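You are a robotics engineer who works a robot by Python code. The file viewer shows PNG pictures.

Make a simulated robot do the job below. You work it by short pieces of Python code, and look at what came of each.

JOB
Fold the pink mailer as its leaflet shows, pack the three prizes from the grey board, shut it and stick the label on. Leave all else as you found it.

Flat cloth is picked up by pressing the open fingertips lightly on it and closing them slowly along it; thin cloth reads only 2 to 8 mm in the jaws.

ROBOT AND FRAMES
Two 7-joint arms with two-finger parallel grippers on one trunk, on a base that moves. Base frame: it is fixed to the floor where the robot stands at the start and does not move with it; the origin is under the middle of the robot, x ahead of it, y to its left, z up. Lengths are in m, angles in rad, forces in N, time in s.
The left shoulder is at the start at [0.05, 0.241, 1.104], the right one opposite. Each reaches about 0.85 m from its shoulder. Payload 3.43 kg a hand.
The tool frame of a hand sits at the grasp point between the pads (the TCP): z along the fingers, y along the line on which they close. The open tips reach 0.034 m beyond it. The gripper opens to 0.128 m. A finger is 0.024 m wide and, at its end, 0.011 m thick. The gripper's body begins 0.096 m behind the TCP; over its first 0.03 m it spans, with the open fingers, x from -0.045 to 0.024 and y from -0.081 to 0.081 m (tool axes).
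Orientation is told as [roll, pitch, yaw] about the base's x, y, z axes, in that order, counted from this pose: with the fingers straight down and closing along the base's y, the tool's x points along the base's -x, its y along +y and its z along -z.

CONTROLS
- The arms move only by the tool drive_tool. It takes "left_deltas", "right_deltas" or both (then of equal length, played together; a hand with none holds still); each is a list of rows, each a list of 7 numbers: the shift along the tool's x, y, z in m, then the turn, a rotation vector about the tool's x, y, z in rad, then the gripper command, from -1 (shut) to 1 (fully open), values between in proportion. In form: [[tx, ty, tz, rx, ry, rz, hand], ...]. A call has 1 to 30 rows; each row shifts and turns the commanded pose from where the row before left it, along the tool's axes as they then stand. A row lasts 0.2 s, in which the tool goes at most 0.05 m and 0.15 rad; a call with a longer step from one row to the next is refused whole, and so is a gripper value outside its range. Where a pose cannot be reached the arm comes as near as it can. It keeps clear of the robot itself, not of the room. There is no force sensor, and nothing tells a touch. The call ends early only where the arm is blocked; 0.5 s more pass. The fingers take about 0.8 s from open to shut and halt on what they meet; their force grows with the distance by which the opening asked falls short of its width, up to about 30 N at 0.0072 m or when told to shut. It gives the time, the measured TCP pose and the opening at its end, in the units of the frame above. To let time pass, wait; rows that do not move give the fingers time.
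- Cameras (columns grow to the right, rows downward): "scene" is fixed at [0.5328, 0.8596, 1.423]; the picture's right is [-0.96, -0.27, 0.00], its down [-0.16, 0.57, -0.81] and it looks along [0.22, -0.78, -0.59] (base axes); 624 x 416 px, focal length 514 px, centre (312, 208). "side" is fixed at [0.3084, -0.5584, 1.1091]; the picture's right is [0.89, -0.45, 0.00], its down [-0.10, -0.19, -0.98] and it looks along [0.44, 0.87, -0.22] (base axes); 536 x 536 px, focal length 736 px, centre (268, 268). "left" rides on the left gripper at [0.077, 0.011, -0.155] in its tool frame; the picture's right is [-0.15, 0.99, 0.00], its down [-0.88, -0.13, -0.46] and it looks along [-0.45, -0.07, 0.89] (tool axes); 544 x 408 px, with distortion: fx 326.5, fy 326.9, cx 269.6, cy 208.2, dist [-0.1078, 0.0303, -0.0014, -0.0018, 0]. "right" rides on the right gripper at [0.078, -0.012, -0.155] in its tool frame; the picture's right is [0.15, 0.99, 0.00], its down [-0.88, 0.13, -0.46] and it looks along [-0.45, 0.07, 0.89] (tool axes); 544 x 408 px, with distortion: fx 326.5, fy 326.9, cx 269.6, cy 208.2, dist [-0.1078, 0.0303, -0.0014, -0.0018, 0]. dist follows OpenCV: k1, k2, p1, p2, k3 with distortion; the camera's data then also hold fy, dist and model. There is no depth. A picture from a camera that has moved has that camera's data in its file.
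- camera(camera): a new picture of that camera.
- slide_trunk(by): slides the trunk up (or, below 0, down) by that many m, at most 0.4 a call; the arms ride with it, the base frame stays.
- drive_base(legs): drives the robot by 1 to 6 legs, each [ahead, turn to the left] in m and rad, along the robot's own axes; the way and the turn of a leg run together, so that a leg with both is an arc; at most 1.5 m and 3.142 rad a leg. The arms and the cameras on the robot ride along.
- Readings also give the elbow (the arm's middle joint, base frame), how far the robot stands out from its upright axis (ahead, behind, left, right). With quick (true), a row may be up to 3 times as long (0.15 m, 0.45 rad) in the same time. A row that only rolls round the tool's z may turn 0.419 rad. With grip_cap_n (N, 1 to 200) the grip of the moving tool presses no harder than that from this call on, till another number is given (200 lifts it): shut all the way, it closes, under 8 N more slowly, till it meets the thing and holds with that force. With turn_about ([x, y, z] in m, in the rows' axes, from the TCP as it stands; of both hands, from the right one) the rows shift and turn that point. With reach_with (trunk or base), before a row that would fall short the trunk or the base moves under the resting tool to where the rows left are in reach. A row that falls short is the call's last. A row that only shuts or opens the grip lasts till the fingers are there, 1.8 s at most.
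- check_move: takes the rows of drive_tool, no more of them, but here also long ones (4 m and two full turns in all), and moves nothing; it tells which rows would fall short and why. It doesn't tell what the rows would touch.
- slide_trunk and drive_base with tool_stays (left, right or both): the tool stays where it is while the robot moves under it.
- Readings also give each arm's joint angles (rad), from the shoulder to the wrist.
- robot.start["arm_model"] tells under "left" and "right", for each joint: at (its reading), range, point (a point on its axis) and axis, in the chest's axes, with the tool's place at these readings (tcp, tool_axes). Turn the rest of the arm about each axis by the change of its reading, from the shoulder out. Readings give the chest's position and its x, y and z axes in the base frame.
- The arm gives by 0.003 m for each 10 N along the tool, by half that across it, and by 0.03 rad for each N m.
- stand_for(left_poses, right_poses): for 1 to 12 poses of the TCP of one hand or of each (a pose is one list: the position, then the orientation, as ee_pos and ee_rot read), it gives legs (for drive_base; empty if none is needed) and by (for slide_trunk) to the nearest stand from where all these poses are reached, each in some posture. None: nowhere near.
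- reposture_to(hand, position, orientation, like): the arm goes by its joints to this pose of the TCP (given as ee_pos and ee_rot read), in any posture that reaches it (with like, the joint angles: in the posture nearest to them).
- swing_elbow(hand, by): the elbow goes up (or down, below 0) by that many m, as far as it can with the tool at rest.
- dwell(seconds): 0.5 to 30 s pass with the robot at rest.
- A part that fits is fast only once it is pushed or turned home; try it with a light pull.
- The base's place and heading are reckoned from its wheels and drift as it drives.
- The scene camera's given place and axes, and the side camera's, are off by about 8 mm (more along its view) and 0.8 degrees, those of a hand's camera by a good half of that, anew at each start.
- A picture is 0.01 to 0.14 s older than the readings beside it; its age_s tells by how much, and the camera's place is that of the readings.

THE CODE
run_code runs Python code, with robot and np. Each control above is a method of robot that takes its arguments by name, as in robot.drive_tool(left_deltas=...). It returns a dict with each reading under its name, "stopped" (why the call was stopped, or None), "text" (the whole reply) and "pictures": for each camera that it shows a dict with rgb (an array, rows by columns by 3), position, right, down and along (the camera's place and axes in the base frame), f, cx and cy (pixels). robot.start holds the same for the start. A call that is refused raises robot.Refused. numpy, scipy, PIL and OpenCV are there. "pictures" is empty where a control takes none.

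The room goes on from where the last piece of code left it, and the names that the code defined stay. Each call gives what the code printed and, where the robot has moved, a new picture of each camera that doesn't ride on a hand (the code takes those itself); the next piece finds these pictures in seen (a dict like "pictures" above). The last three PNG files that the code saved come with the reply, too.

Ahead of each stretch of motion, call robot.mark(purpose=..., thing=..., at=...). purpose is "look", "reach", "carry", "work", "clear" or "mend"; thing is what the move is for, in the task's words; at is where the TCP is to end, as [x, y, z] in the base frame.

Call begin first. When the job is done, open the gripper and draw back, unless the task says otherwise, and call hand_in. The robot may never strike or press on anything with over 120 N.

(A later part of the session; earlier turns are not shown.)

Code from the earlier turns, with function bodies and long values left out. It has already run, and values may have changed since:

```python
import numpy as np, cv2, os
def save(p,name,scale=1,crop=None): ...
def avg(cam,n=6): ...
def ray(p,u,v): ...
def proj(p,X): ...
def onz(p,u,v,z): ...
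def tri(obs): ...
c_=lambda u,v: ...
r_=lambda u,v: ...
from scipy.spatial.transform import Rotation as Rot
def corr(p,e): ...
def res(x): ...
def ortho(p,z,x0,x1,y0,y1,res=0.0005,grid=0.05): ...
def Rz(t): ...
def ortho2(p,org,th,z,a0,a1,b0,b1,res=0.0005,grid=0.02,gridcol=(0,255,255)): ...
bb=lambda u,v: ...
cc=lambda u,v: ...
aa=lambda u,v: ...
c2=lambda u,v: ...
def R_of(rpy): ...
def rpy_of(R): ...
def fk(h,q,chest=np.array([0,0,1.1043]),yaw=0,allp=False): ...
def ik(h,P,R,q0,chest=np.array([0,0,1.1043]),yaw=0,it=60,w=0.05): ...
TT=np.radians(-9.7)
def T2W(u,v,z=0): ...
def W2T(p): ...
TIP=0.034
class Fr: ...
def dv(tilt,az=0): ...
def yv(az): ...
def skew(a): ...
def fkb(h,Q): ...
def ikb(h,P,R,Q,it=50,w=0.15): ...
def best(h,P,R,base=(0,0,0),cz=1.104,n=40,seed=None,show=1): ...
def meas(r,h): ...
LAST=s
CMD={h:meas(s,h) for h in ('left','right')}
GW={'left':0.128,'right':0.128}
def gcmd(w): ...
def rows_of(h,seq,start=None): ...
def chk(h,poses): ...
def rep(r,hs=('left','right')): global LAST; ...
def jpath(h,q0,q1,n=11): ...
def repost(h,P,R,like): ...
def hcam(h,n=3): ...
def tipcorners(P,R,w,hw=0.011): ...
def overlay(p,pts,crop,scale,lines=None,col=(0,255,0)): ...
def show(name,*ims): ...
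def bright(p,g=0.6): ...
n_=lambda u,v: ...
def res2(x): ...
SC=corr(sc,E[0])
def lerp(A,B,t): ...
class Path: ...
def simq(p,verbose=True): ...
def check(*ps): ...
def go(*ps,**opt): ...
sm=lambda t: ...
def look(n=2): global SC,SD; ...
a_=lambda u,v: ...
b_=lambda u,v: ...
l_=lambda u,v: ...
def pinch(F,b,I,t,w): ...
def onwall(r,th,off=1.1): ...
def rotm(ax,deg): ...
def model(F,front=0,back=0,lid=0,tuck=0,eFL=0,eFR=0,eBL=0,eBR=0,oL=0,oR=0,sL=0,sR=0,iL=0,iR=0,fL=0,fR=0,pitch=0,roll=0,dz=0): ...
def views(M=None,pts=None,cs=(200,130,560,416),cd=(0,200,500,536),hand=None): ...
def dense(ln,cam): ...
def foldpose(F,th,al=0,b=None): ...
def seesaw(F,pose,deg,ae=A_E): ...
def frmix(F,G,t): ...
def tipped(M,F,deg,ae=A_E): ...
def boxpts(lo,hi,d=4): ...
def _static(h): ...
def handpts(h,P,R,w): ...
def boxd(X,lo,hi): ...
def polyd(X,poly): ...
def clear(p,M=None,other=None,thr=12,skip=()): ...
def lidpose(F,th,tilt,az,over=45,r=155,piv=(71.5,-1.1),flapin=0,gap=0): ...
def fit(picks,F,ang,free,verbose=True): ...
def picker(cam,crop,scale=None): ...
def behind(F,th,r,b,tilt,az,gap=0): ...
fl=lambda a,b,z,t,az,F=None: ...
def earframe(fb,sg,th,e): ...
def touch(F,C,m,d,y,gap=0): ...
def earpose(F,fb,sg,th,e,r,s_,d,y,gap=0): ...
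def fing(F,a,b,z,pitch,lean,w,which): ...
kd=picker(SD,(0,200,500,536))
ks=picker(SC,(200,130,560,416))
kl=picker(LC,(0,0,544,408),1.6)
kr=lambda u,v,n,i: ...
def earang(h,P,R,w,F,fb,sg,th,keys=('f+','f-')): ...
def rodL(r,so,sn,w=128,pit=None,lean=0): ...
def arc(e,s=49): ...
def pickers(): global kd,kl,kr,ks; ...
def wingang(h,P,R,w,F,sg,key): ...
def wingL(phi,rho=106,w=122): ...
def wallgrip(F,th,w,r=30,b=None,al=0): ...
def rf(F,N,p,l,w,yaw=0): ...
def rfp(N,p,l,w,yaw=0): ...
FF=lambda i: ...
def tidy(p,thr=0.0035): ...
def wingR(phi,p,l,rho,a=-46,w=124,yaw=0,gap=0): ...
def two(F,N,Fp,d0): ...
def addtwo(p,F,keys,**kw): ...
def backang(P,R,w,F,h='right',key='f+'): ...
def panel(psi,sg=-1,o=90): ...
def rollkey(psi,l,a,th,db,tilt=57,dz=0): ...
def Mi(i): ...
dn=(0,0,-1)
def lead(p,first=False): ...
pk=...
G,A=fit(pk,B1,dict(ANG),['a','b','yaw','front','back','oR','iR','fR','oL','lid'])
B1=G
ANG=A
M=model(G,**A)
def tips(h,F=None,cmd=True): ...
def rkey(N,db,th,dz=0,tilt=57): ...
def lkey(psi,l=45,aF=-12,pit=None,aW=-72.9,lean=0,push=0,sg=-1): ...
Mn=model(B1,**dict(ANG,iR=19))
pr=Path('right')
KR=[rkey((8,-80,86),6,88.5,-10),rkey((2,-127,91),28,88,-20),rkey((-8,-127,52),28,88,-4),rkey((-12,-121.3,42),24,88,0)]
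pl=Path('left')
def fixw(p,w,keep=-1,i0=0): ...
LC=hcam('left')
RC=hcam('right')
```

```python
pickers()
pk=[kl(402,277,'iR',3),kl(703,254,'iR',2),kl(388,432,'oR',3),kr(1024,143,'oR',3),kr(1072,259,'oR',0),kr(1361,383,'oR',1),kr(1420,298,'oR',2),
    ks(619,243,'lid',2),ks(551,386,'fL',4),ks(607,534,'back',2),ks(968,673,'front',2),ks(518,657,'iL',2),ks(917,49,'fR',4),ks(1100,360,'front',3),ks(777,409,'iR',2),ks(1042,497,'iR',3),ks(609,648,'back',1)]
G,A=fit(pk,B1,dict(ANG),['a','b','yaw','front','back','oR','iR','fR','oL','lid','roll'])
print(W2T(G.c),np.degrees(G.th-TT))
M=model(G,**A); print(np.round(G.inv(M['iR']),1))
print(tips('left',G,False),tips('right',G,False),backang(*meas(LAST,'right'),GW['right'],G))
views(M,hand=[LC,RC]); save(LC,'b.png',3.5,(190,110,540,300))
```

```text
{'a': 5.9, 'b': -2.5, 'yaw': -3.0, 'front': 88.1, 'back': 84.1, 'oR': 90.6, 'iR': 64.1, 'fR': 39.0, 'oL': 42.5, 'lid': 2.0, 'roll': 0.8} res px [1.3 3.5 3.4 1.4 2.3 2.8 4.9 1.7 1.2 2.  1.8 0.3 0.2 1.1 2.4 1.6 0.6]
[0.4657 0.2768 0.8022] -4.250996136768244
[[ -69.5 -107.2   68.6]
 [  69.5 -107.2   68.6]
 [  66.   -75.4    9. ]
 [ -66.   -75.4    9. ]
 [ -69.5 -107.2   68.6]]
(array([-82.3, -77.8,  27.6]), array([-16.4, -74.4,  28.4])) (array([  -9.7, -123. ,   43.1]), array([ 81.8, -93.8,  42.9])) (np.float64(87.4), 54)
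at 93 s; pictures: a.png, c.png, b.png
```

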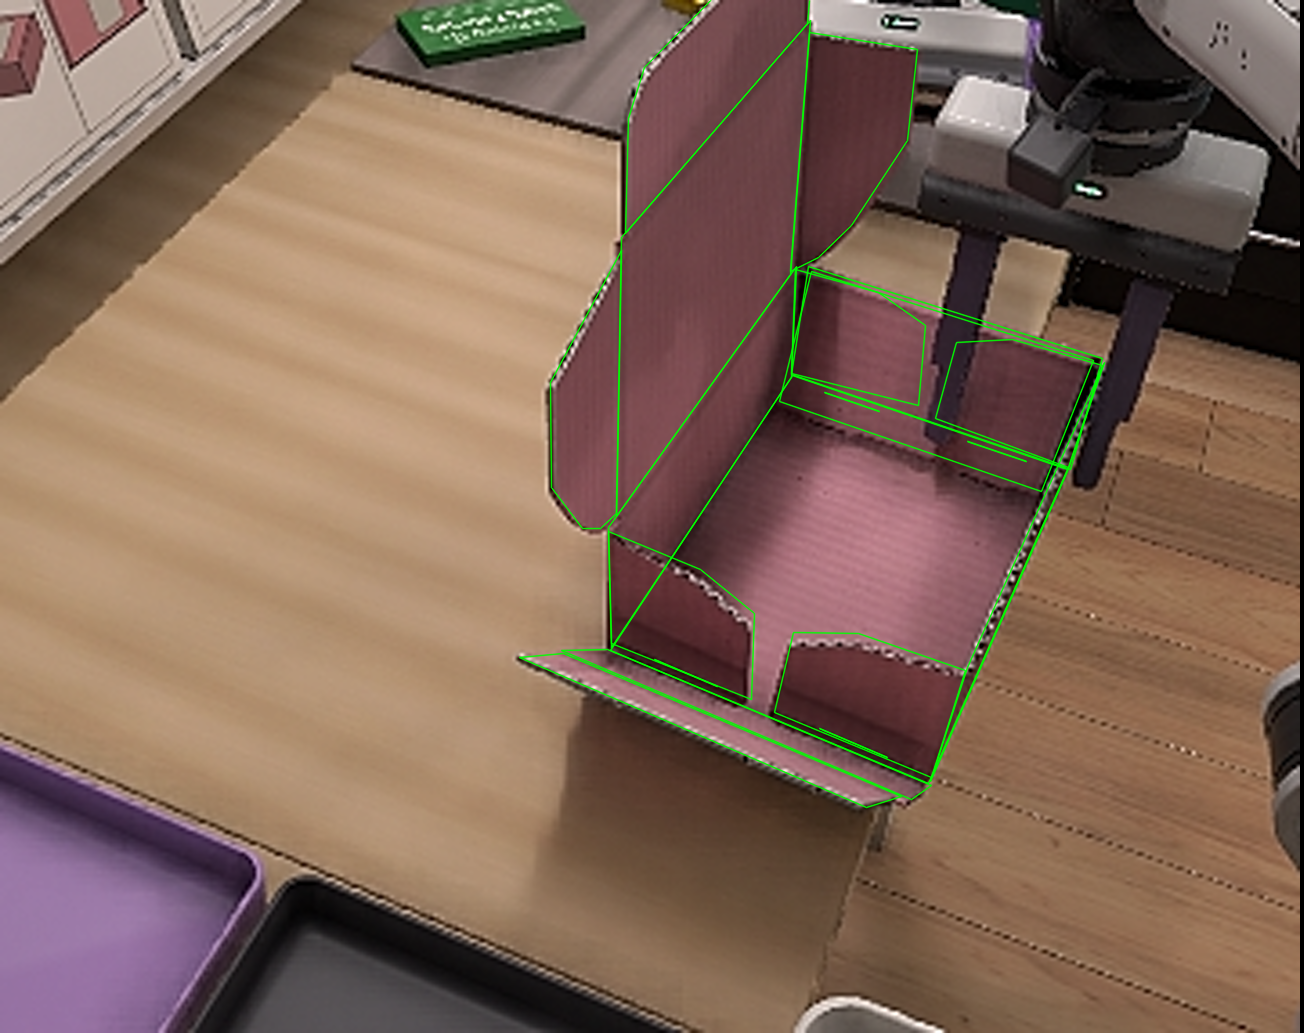

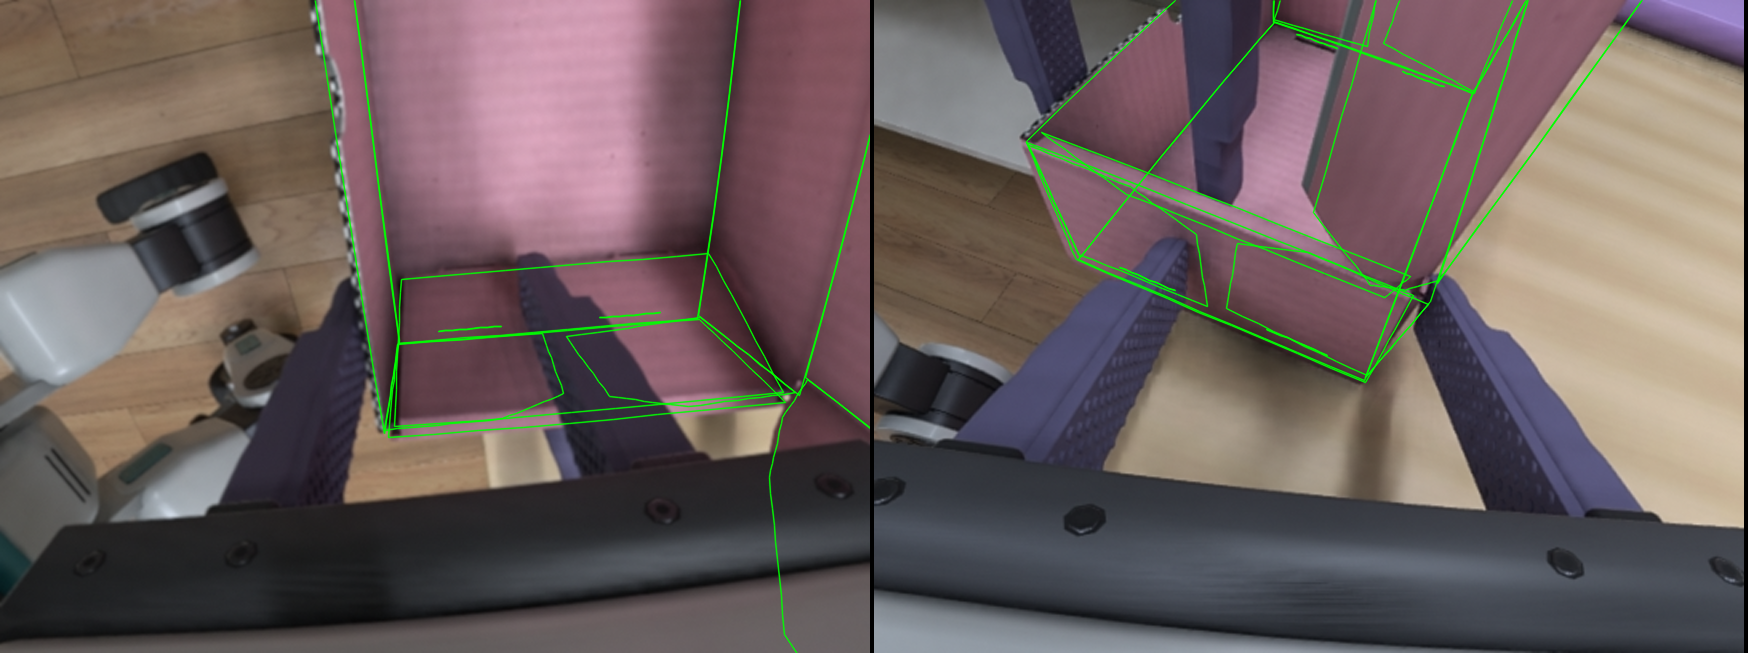

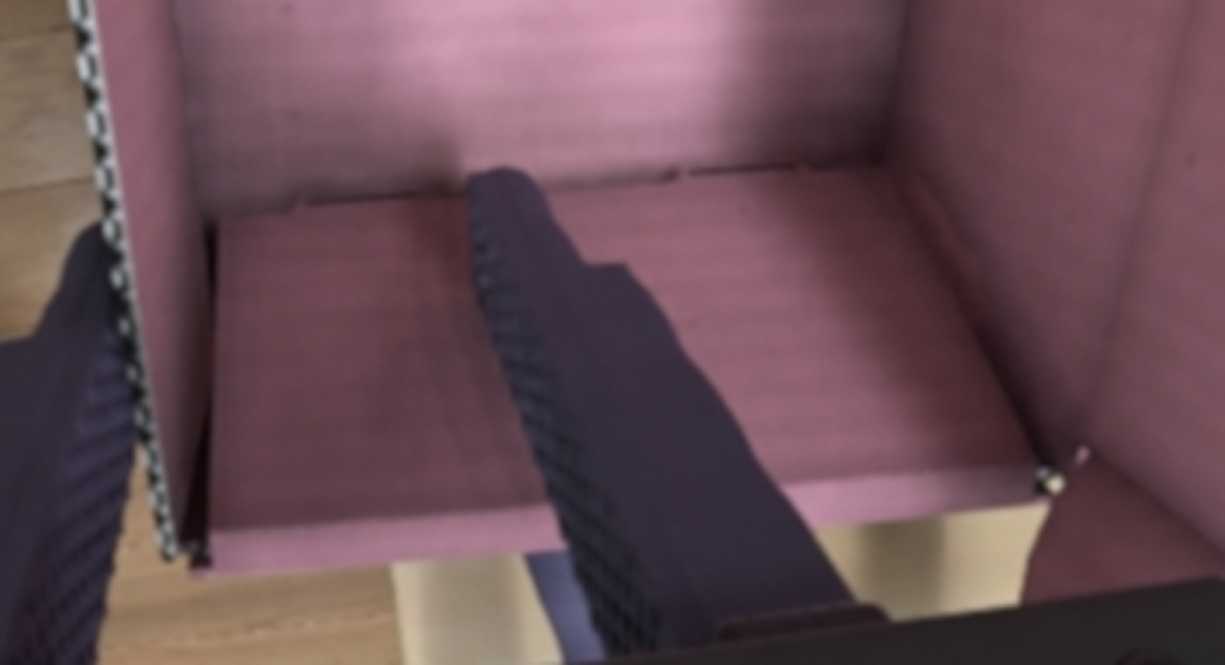

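```python
B1=G; ANG=A; ANG['roll']=0
print(tips('left'))
pl=Path('left')
ks_=[((-81,-86.5,26),(-15,-85.5,26.5),dn),((-80,-93,24),(-14,-93,24),dv(1,-90)),((-79.5,-97.5,22.5),(-13.5,-97.5,22.5),dv(2,-90)),((-79.5,-99,19),(-13.5,-99,19),dv(2,-90))]
for k in ks_: pl.to(*two(B1,*k),n=1)
fixw(pl,GW['left'])
clear(pl,model(B1,**dict(ANG,iR=90)),thr=8,skip=('iR','front','eFR'))
robot.mark(purpose='work',thing='tabs of the right inner wall into their slots',at=[float(x) for x in pl.cur[0]])
r=go(pl); print(r['text'][:600])
look(); LC=hcam('left'); RC=hcam('right')
ANG.update(sR=90,iR=90,oR=90)
views(model(B1,**ANG),hand=[LC,RC]); save(LC,'b.png',3.5,(190,110,540,300))
```

```text
(array([-80.6, -81. ,  28.7]), array([-14.7, -77.6,  29.9]))
   left ('f+', 'otherhand') [(0, 14), (1, 7), (2, 4), (3, 3)]
   left ('f+', 'oR') [(1, 6), (2, 2), (3, 0)]
   left ('f-', 'oR') [(1, 7), (2, 2), (3, 1)]
left t 94.2 err mm [2.  8.2 2.7] rot [ 0.028 -0.012  0.022] open 0.0565 q [ 1.66  0.58 -1.72  1.81  1.62 -1.45 -0.57]
right t 94.2 err mm [ 1.6 -8.7 -0. ] rot [-0.007  0.006  0.019] open 0.087 q [ 1.26  0.46 -1.44  1.33 -0.99  0.91 -1.12]
chest [-0.0015, -0.0001, 1.1061]
time_s: 94.2
left_ee_pos: [0.4389, 0.1189, 0.8579]
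left_ee_rot: [0.005, -0.005, -1.792]
left_opening: 0.0565
left_joint angles: [1.66, 0.579, -1.717, 1.81, 1.621, -1.452, -0.571]
left_elbow: [0.3185, 0.3939, 1.1283]
right_ee_pos: [0.5167, 0.0472, 0.8631]
right_ee_rot: [-0.011, 0.973, -1.5]
right_opening: 0.087
right_joint angles: [1.264, 0.461, -1.435, 1.33, -0.986, 0.908, -1.124]
right_elbow: [0.3234, -0.3602, 1.0213]
left joints allow a turn about the tool's z of: [2.269, -3.665]
trunk travel left (down, up): [-0.275, 0.126]
robot x, y, heading: [0.0034, -0.0009, 0.004]
stands out: [0.592, 0
at 95 s; pictures: scene, side, a.png, c.png, b.png
```

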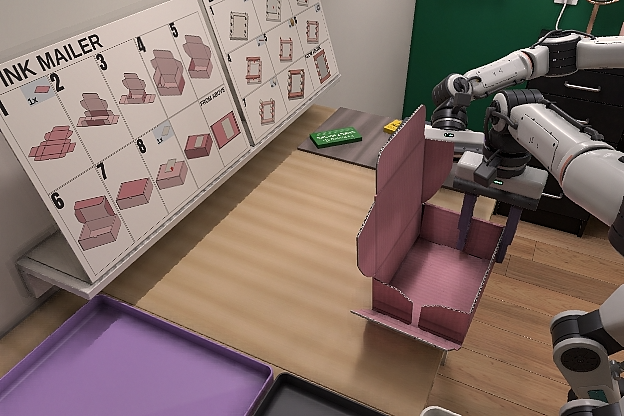

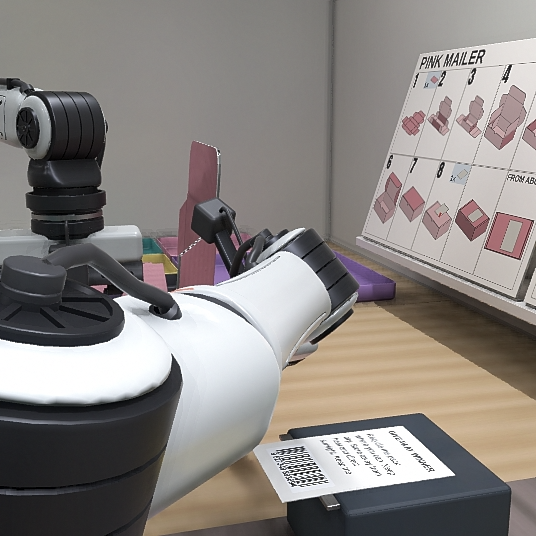

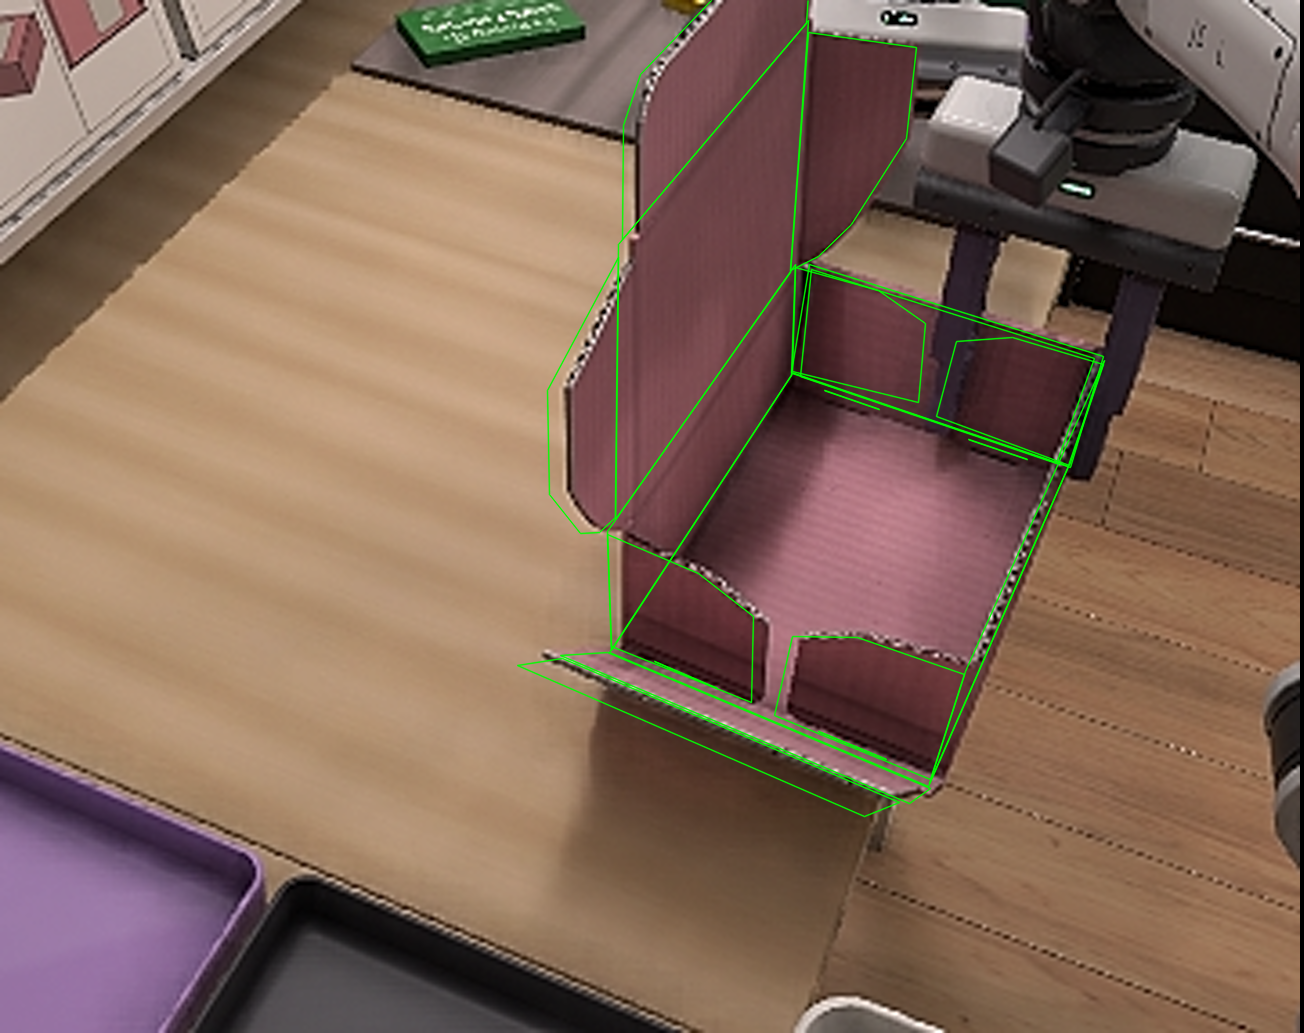

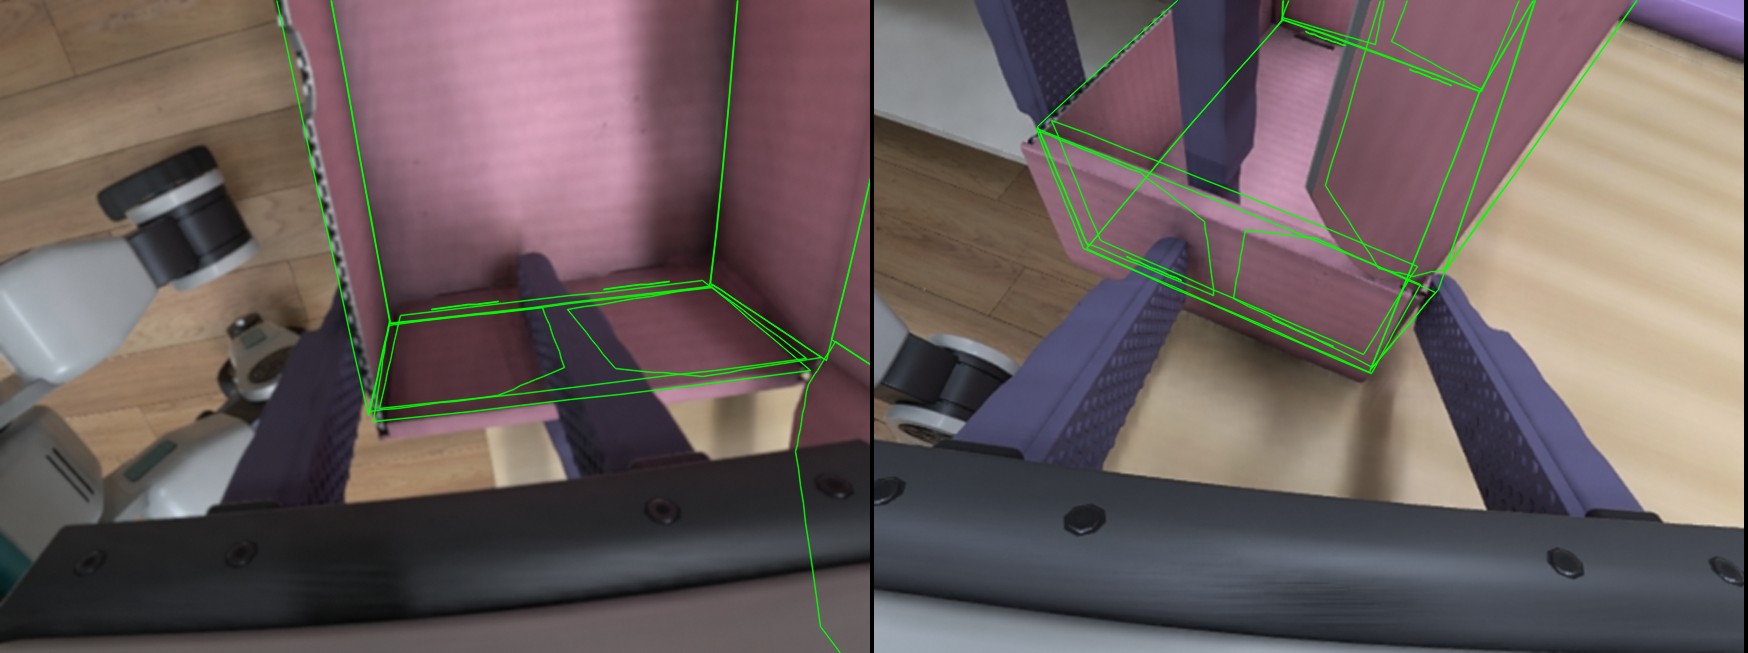

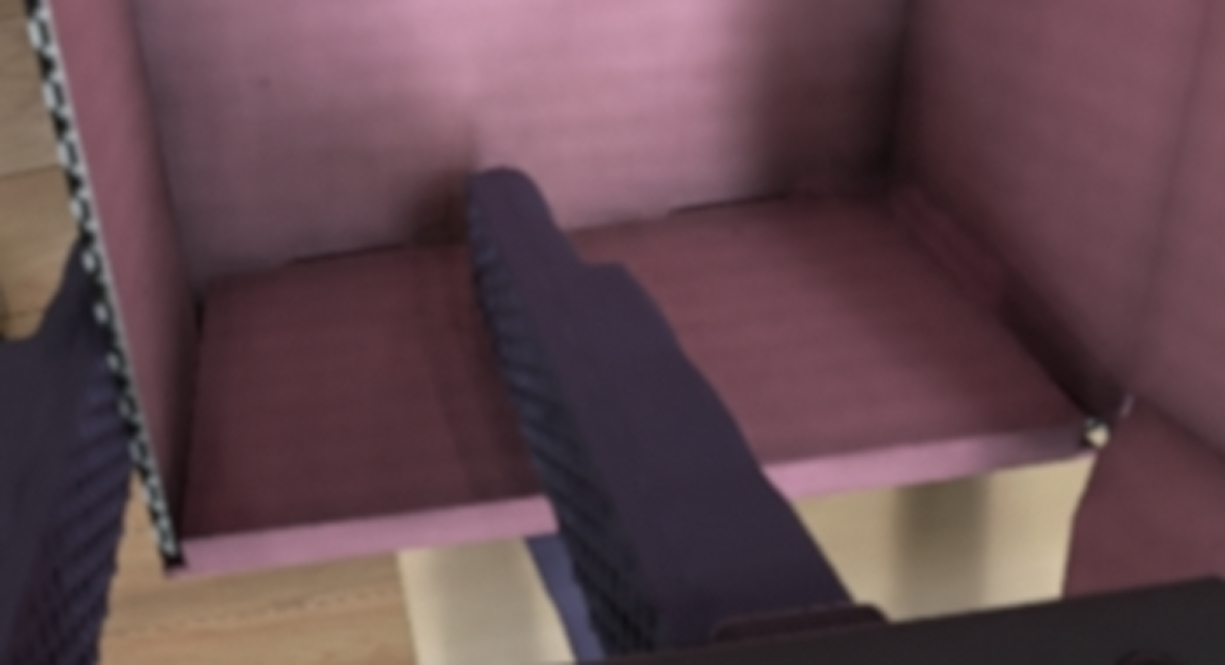

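```python
pickers()
pk=[kl(396.8,308.6,'iR',3),kl(712,261.5,'iR',2),kl(381,438.5,'oR',3),kl(387.6,422.9,'iR',0),kl(800,371.7,'iR',1),kr(1021,146,'oR',3),kr(1072,261,'oR',0),kr(1362,381,'oR',1),kr(1420,298,'oR',2),kr(1295,35,'slotL-1',1),
    ks(631,240,'lid',2),ks(569,385,'fL',4),ks(622,533,'back',2),ks(978,662,'front',2),ks(542,656,'iL',2),ks(916,47,'fR',4),ks(1103,360,'front',3),ks(788,386,'iR',2),ks(1050,473,'iR',3),ks(622,645,'back',1)]
G,A=fit(pk,B1,dict(ANG,iR=78),['a','b','yaw','front','back','oR','iR','fR','oL','lid','roll','dz'])
print(W2T(G.c),np.degrees(G.th-TT))
M=model(G,**A); print(np.round(G.inv(M['iR']),1))
print(tips('left',G,False),tips('right',G,False),backang(*meas(LAST,'right'),GW['right'],G))
show('a.png',overlay(LC,None,(200,130,540,300),4,dense(list(M.values()),LC)))
save(RC,'c.png',4,(70,50,390,260)); save(SC,'b.png',8,(390,190,530,290))
```

```text
{'a': -1.9, 'b': -5.6, 'yaw': 1.3, 'front': 89.1, 'back': 84.8, 'oR': 89.2, 'iR': 79.2, 'fR': 40.2, 'oL': 43.6, 'lid': 0.8, 'roll': 0.3, 'dz': -0.6} res px [3.  4.3 0.8 3.  1.8 1.1 2.5 4.2 2.8 0.5 0.4 1.2 1.  0.3 0.  0.9 2.1 1.7 1.3 0.9]
[0.4633 0.2713 0.8022] -2.9676121031589697
[[ -69.5 -108.3   68.9]
 [  69.5 -108.3   68.9]
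 [  66.   -94.4    2.8]
 [ -66.   -94.4    2.8]
 [ -69.5 -108.3   68.9]]
(array([-79.3, -82.9,  21.5]), array([-13.3, -82.9,  21.9])) (array([  -9.2, -123. ,   42.1]), array([ 82.5, -94.6,  41.5])) (np.float64(86.5), 53)
at 95 s; pictures: a.png, c.png, b.png
```

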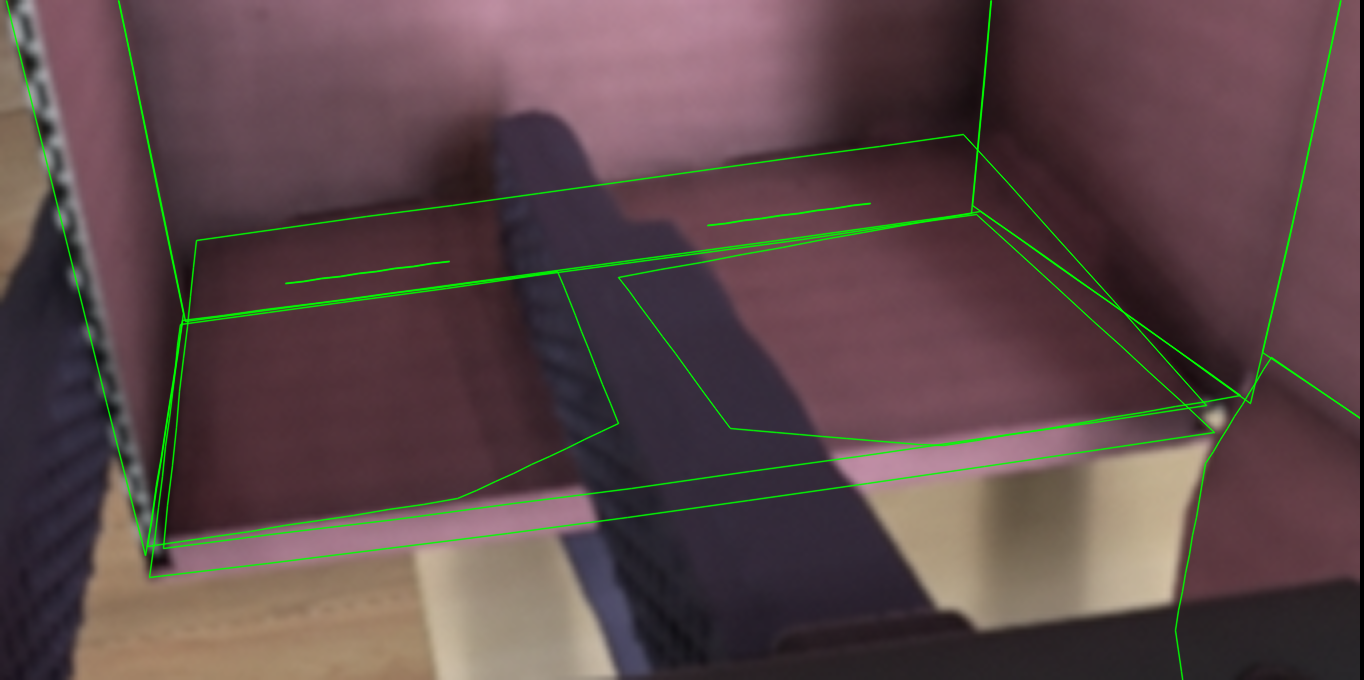

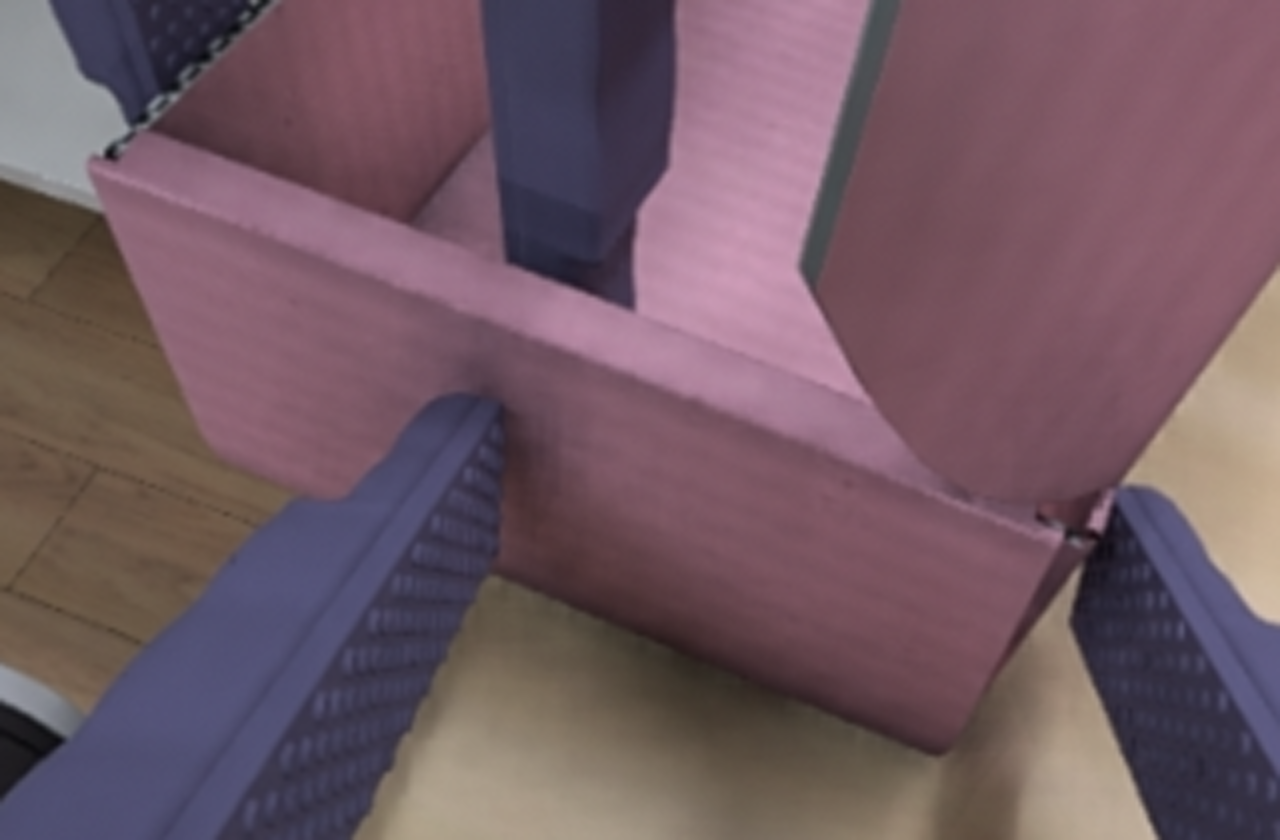

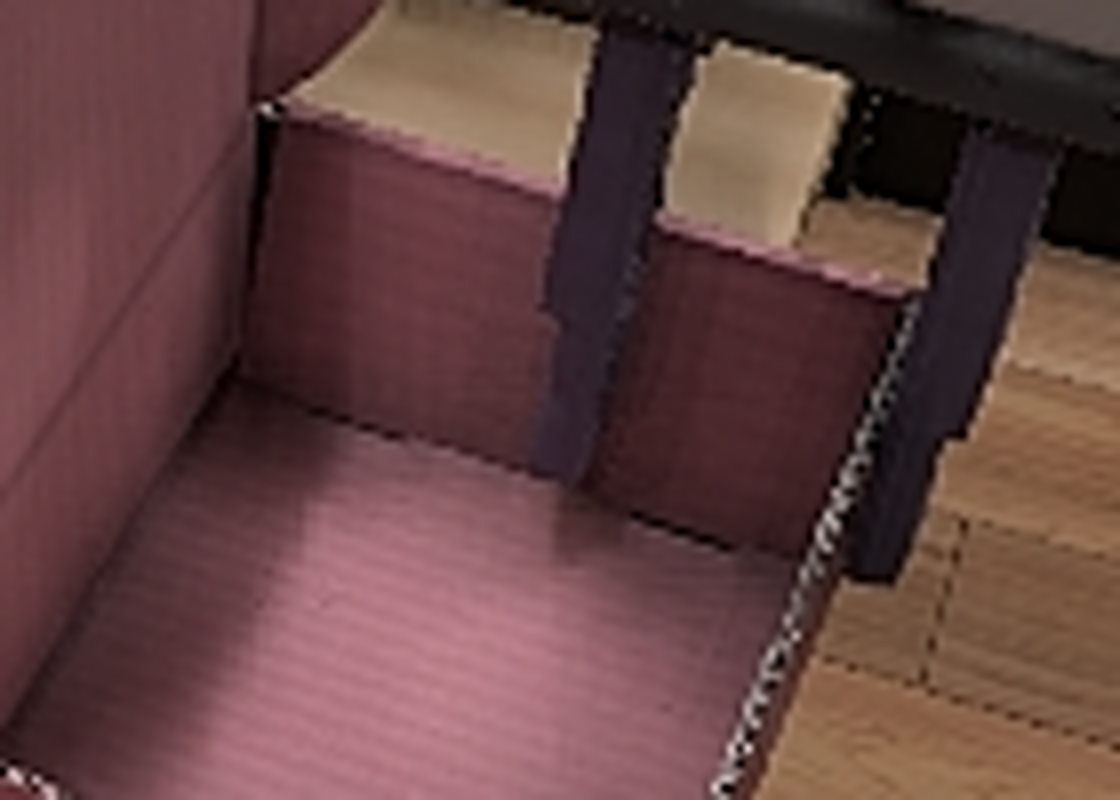

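```python
B1=G; ANG=A; ANG.update(roll=0,dz=0)
def shift(h,F,da=0,db=0,dz=0,pose=None):
    P,R=pose or CMD[h]; return (P+F.R@np.array([da,db,dz])/1000,R)
pl=Path('left'); pl.to(shift('left',B1,0,-1,5),n=1).to(shift('left',B1,0,-2,10),n=1)
robot.mark(purpose='work',thing='tabs of the right inner wall into their slots',at=[float(x) for x in pl.cur[0]])
r=go(pl)
look(); LC=hcam('left'); RC=hcam('right')
M=model(B1,**ANG)
print(tips('left',B1,False),tips('right',B1,False))
show('a.png',overlay(LC,None,(200,130,540,300),4,dense(list(M.values()),LC)))
save(RC,'c.png',4,(70,50,390,260)); save(SC,'b.png',8,(390,190,530,290))
```

```text
left t 95.7 err mm [ 1.7  6.9 -0.9] rot [ 0.017 -0.004  0.012] open 0.056 q [ 1.67  0.58 -1.7   1.81  1.64 -1.46 -0.57]
right t 95.7 err mm [-0.5 -5.9  2.1] rot [-0.005  0.007  0.02 ] open 0.0871 q [ 1.26  0.46 -1.44  1.33 -0.99  0.9  -1.12]
chest [-0.001, -0.0003, 1.1061]
(array([-79.4, -86.3,  28.1]), array([-13.5, -87. ,  28.1])) (array([ -11.9, -120.8,   44.3]), array([ 79.8, -92.2,  43.6]))
at 96 s; pictures: scene, side, a.png, c.png, b.png
```

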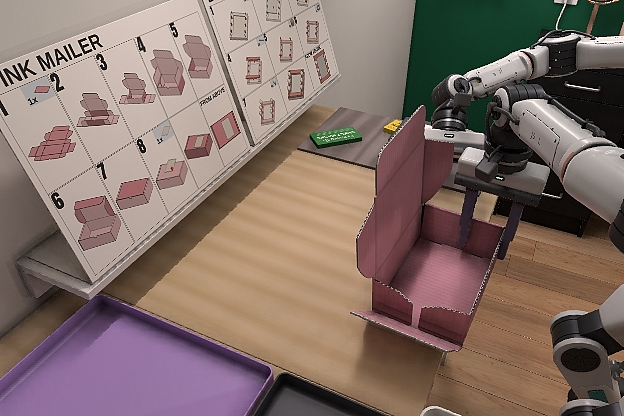

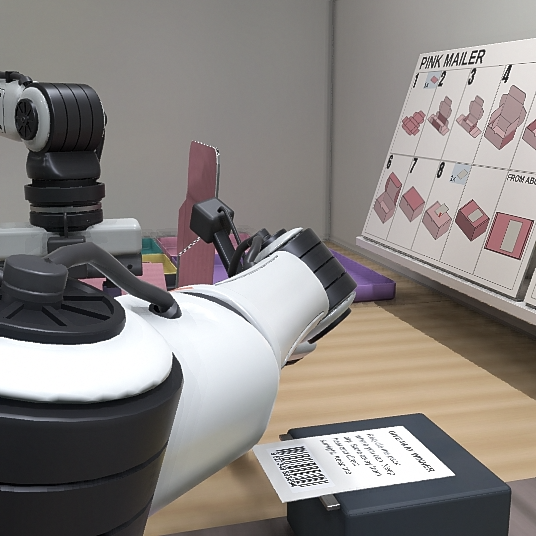

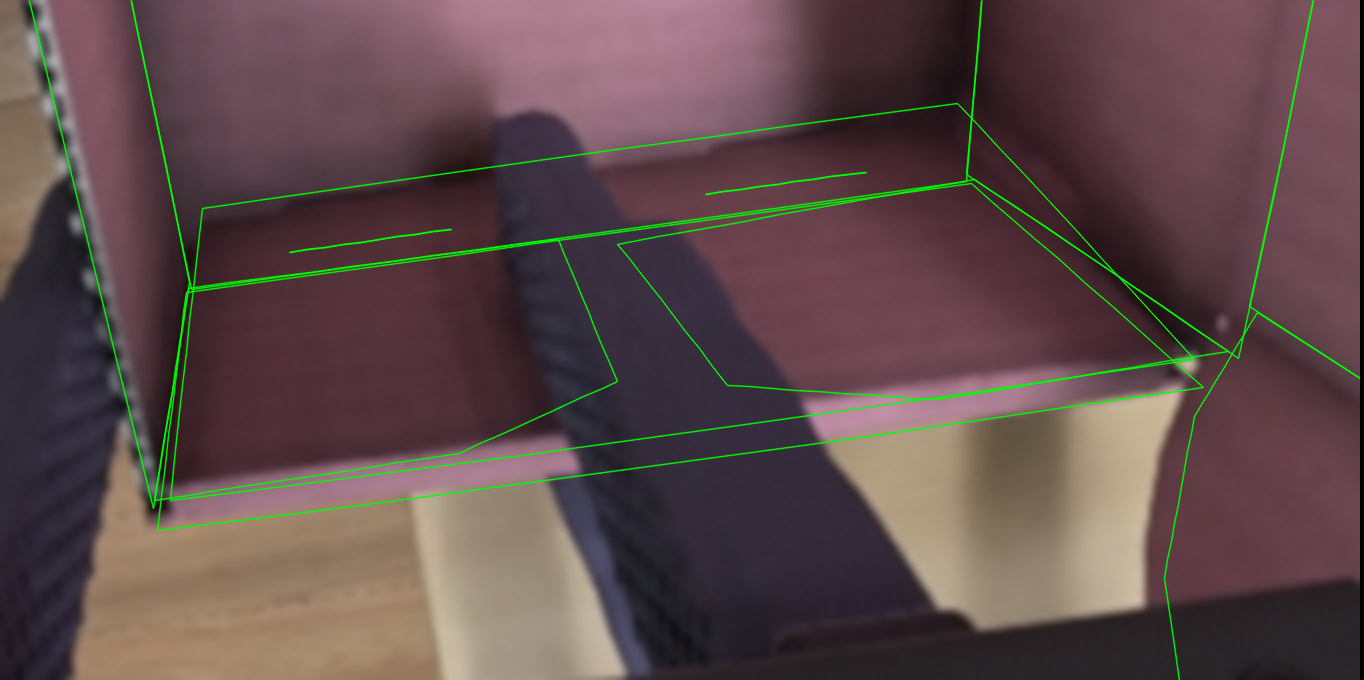

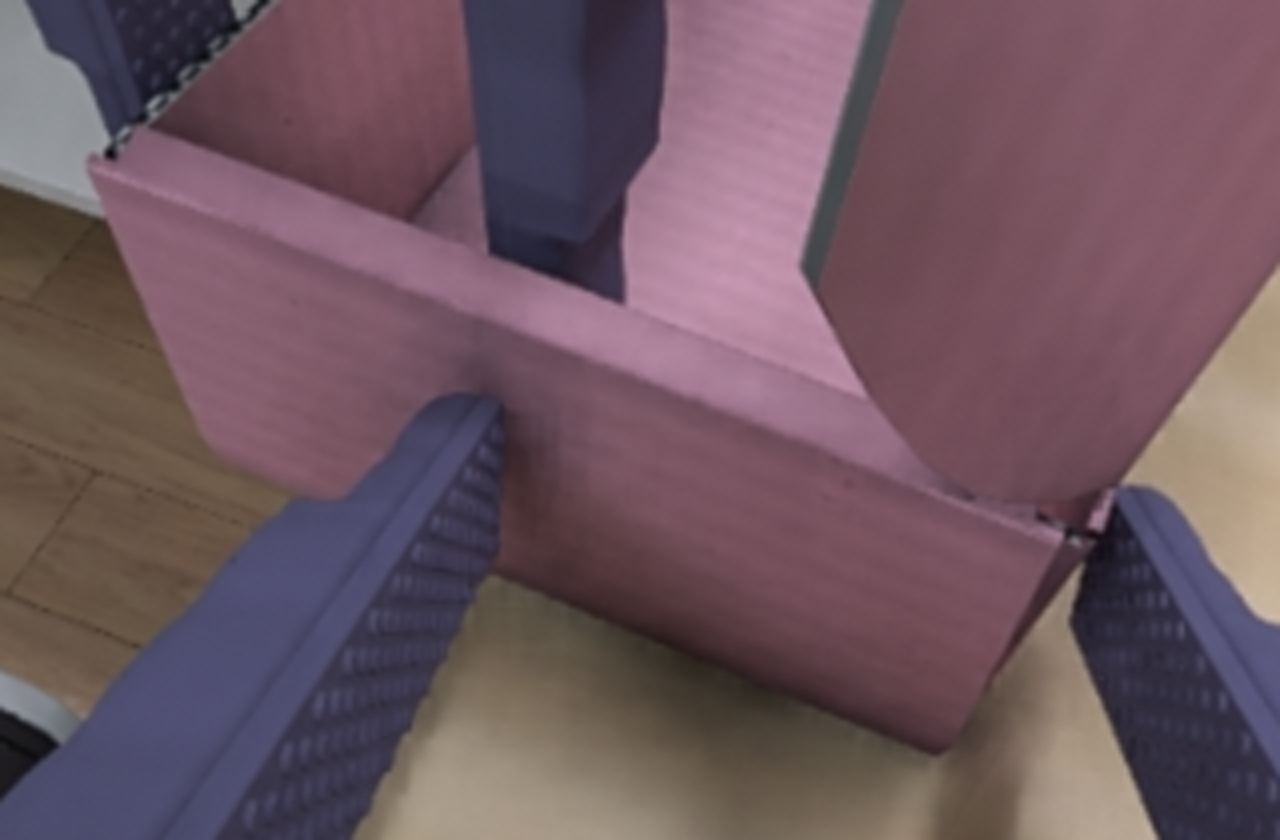

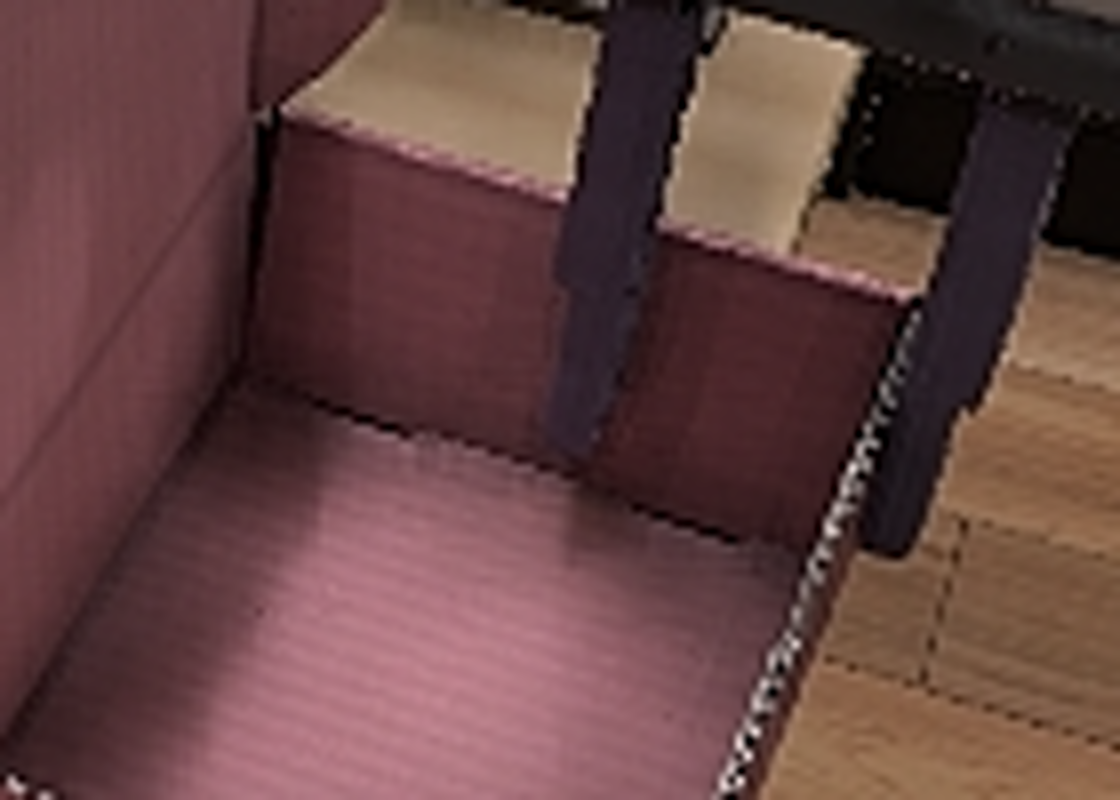

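```python
pl=Path('left'); pl.to(shift('left',B1,0,-7,4),n=2)
pr=Path('right'); pr.to(shift('right',B1,0,3,-1),n=2)
robot.mark(purpose='work',thing='tabs of the right inner wall into their slots',at=[float(x) for x in pl.cur[0]])
r=go(pl,pr); print([k for k in r.keys()]); print(r['text'][600:1500])
look(); LC=hcam('left'); RC=hcam('right')
M=model(B1,**dict(ANG,oR=90,sR=90,iR=90))
print(tips('left',B1,False),tips('right',B1,False))
show('a.png',overlay(LC,None,(200,130,540,300),4,dense(list(M.values()),LC)))
save(RC,'c.png',4,(70,50,390,260)); save(SC,'b.png',8,(390,190,530,290))
```

```text
left t 96.5 err mm [ 1.2  8.8 -2.4] rot [0.024 0.001 0.019] open 0.056 q [ 1.67  0.56 -1.7   1.8   1.64 -1.47 -0.56]
right t 96.5 err mm [ 1.  -9.3  1.7] rot [-0.005  0.008  0.02 ] open 0.0867 q [ 1.26  0.45 -1.44  1.32 -0.99  0.91 -1.12]
chest [0.0005, 0.0003, 1.1051]
['stopped', 'text', 'time_s', 'left_ee_pos', 'left_ee_rot', 'left_opening', 'left_joint angles', 'left_elbow', 'right_ee_pos', 'right_ee_rot', 'right_opening', 'right_joint angles', 'right_elbow', "left joints allow a turn about the tool's z of", "right joints allow a turn about the tool's z of", 'trunk travel left (down, up)', 'robot x, y, heading', 'stands out', 'chest position', 'chest axes', 'pictures']

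robot x, y, heading: [0.0034, -0.0009, 0.004]
stands out: [0.593, 0.28, 0.448, 0.426]
chest position: [0.0005, 0.0003, 1.1051]
chest axes: [[1.0, 0.0, 0.0], [0.0, 1.0, 0.0001], [0.0, -0.0001, 1.0]]
(array([-80.6, -91.6,  30.8]), array([-14.7, -91.8,  30.4])) (array([  -9.6, -120.8,   42.9]), array([ 82. , -92.2,  42.2]))
at 96 s; pictures: scene, side, a.png, c.png, b.png
```

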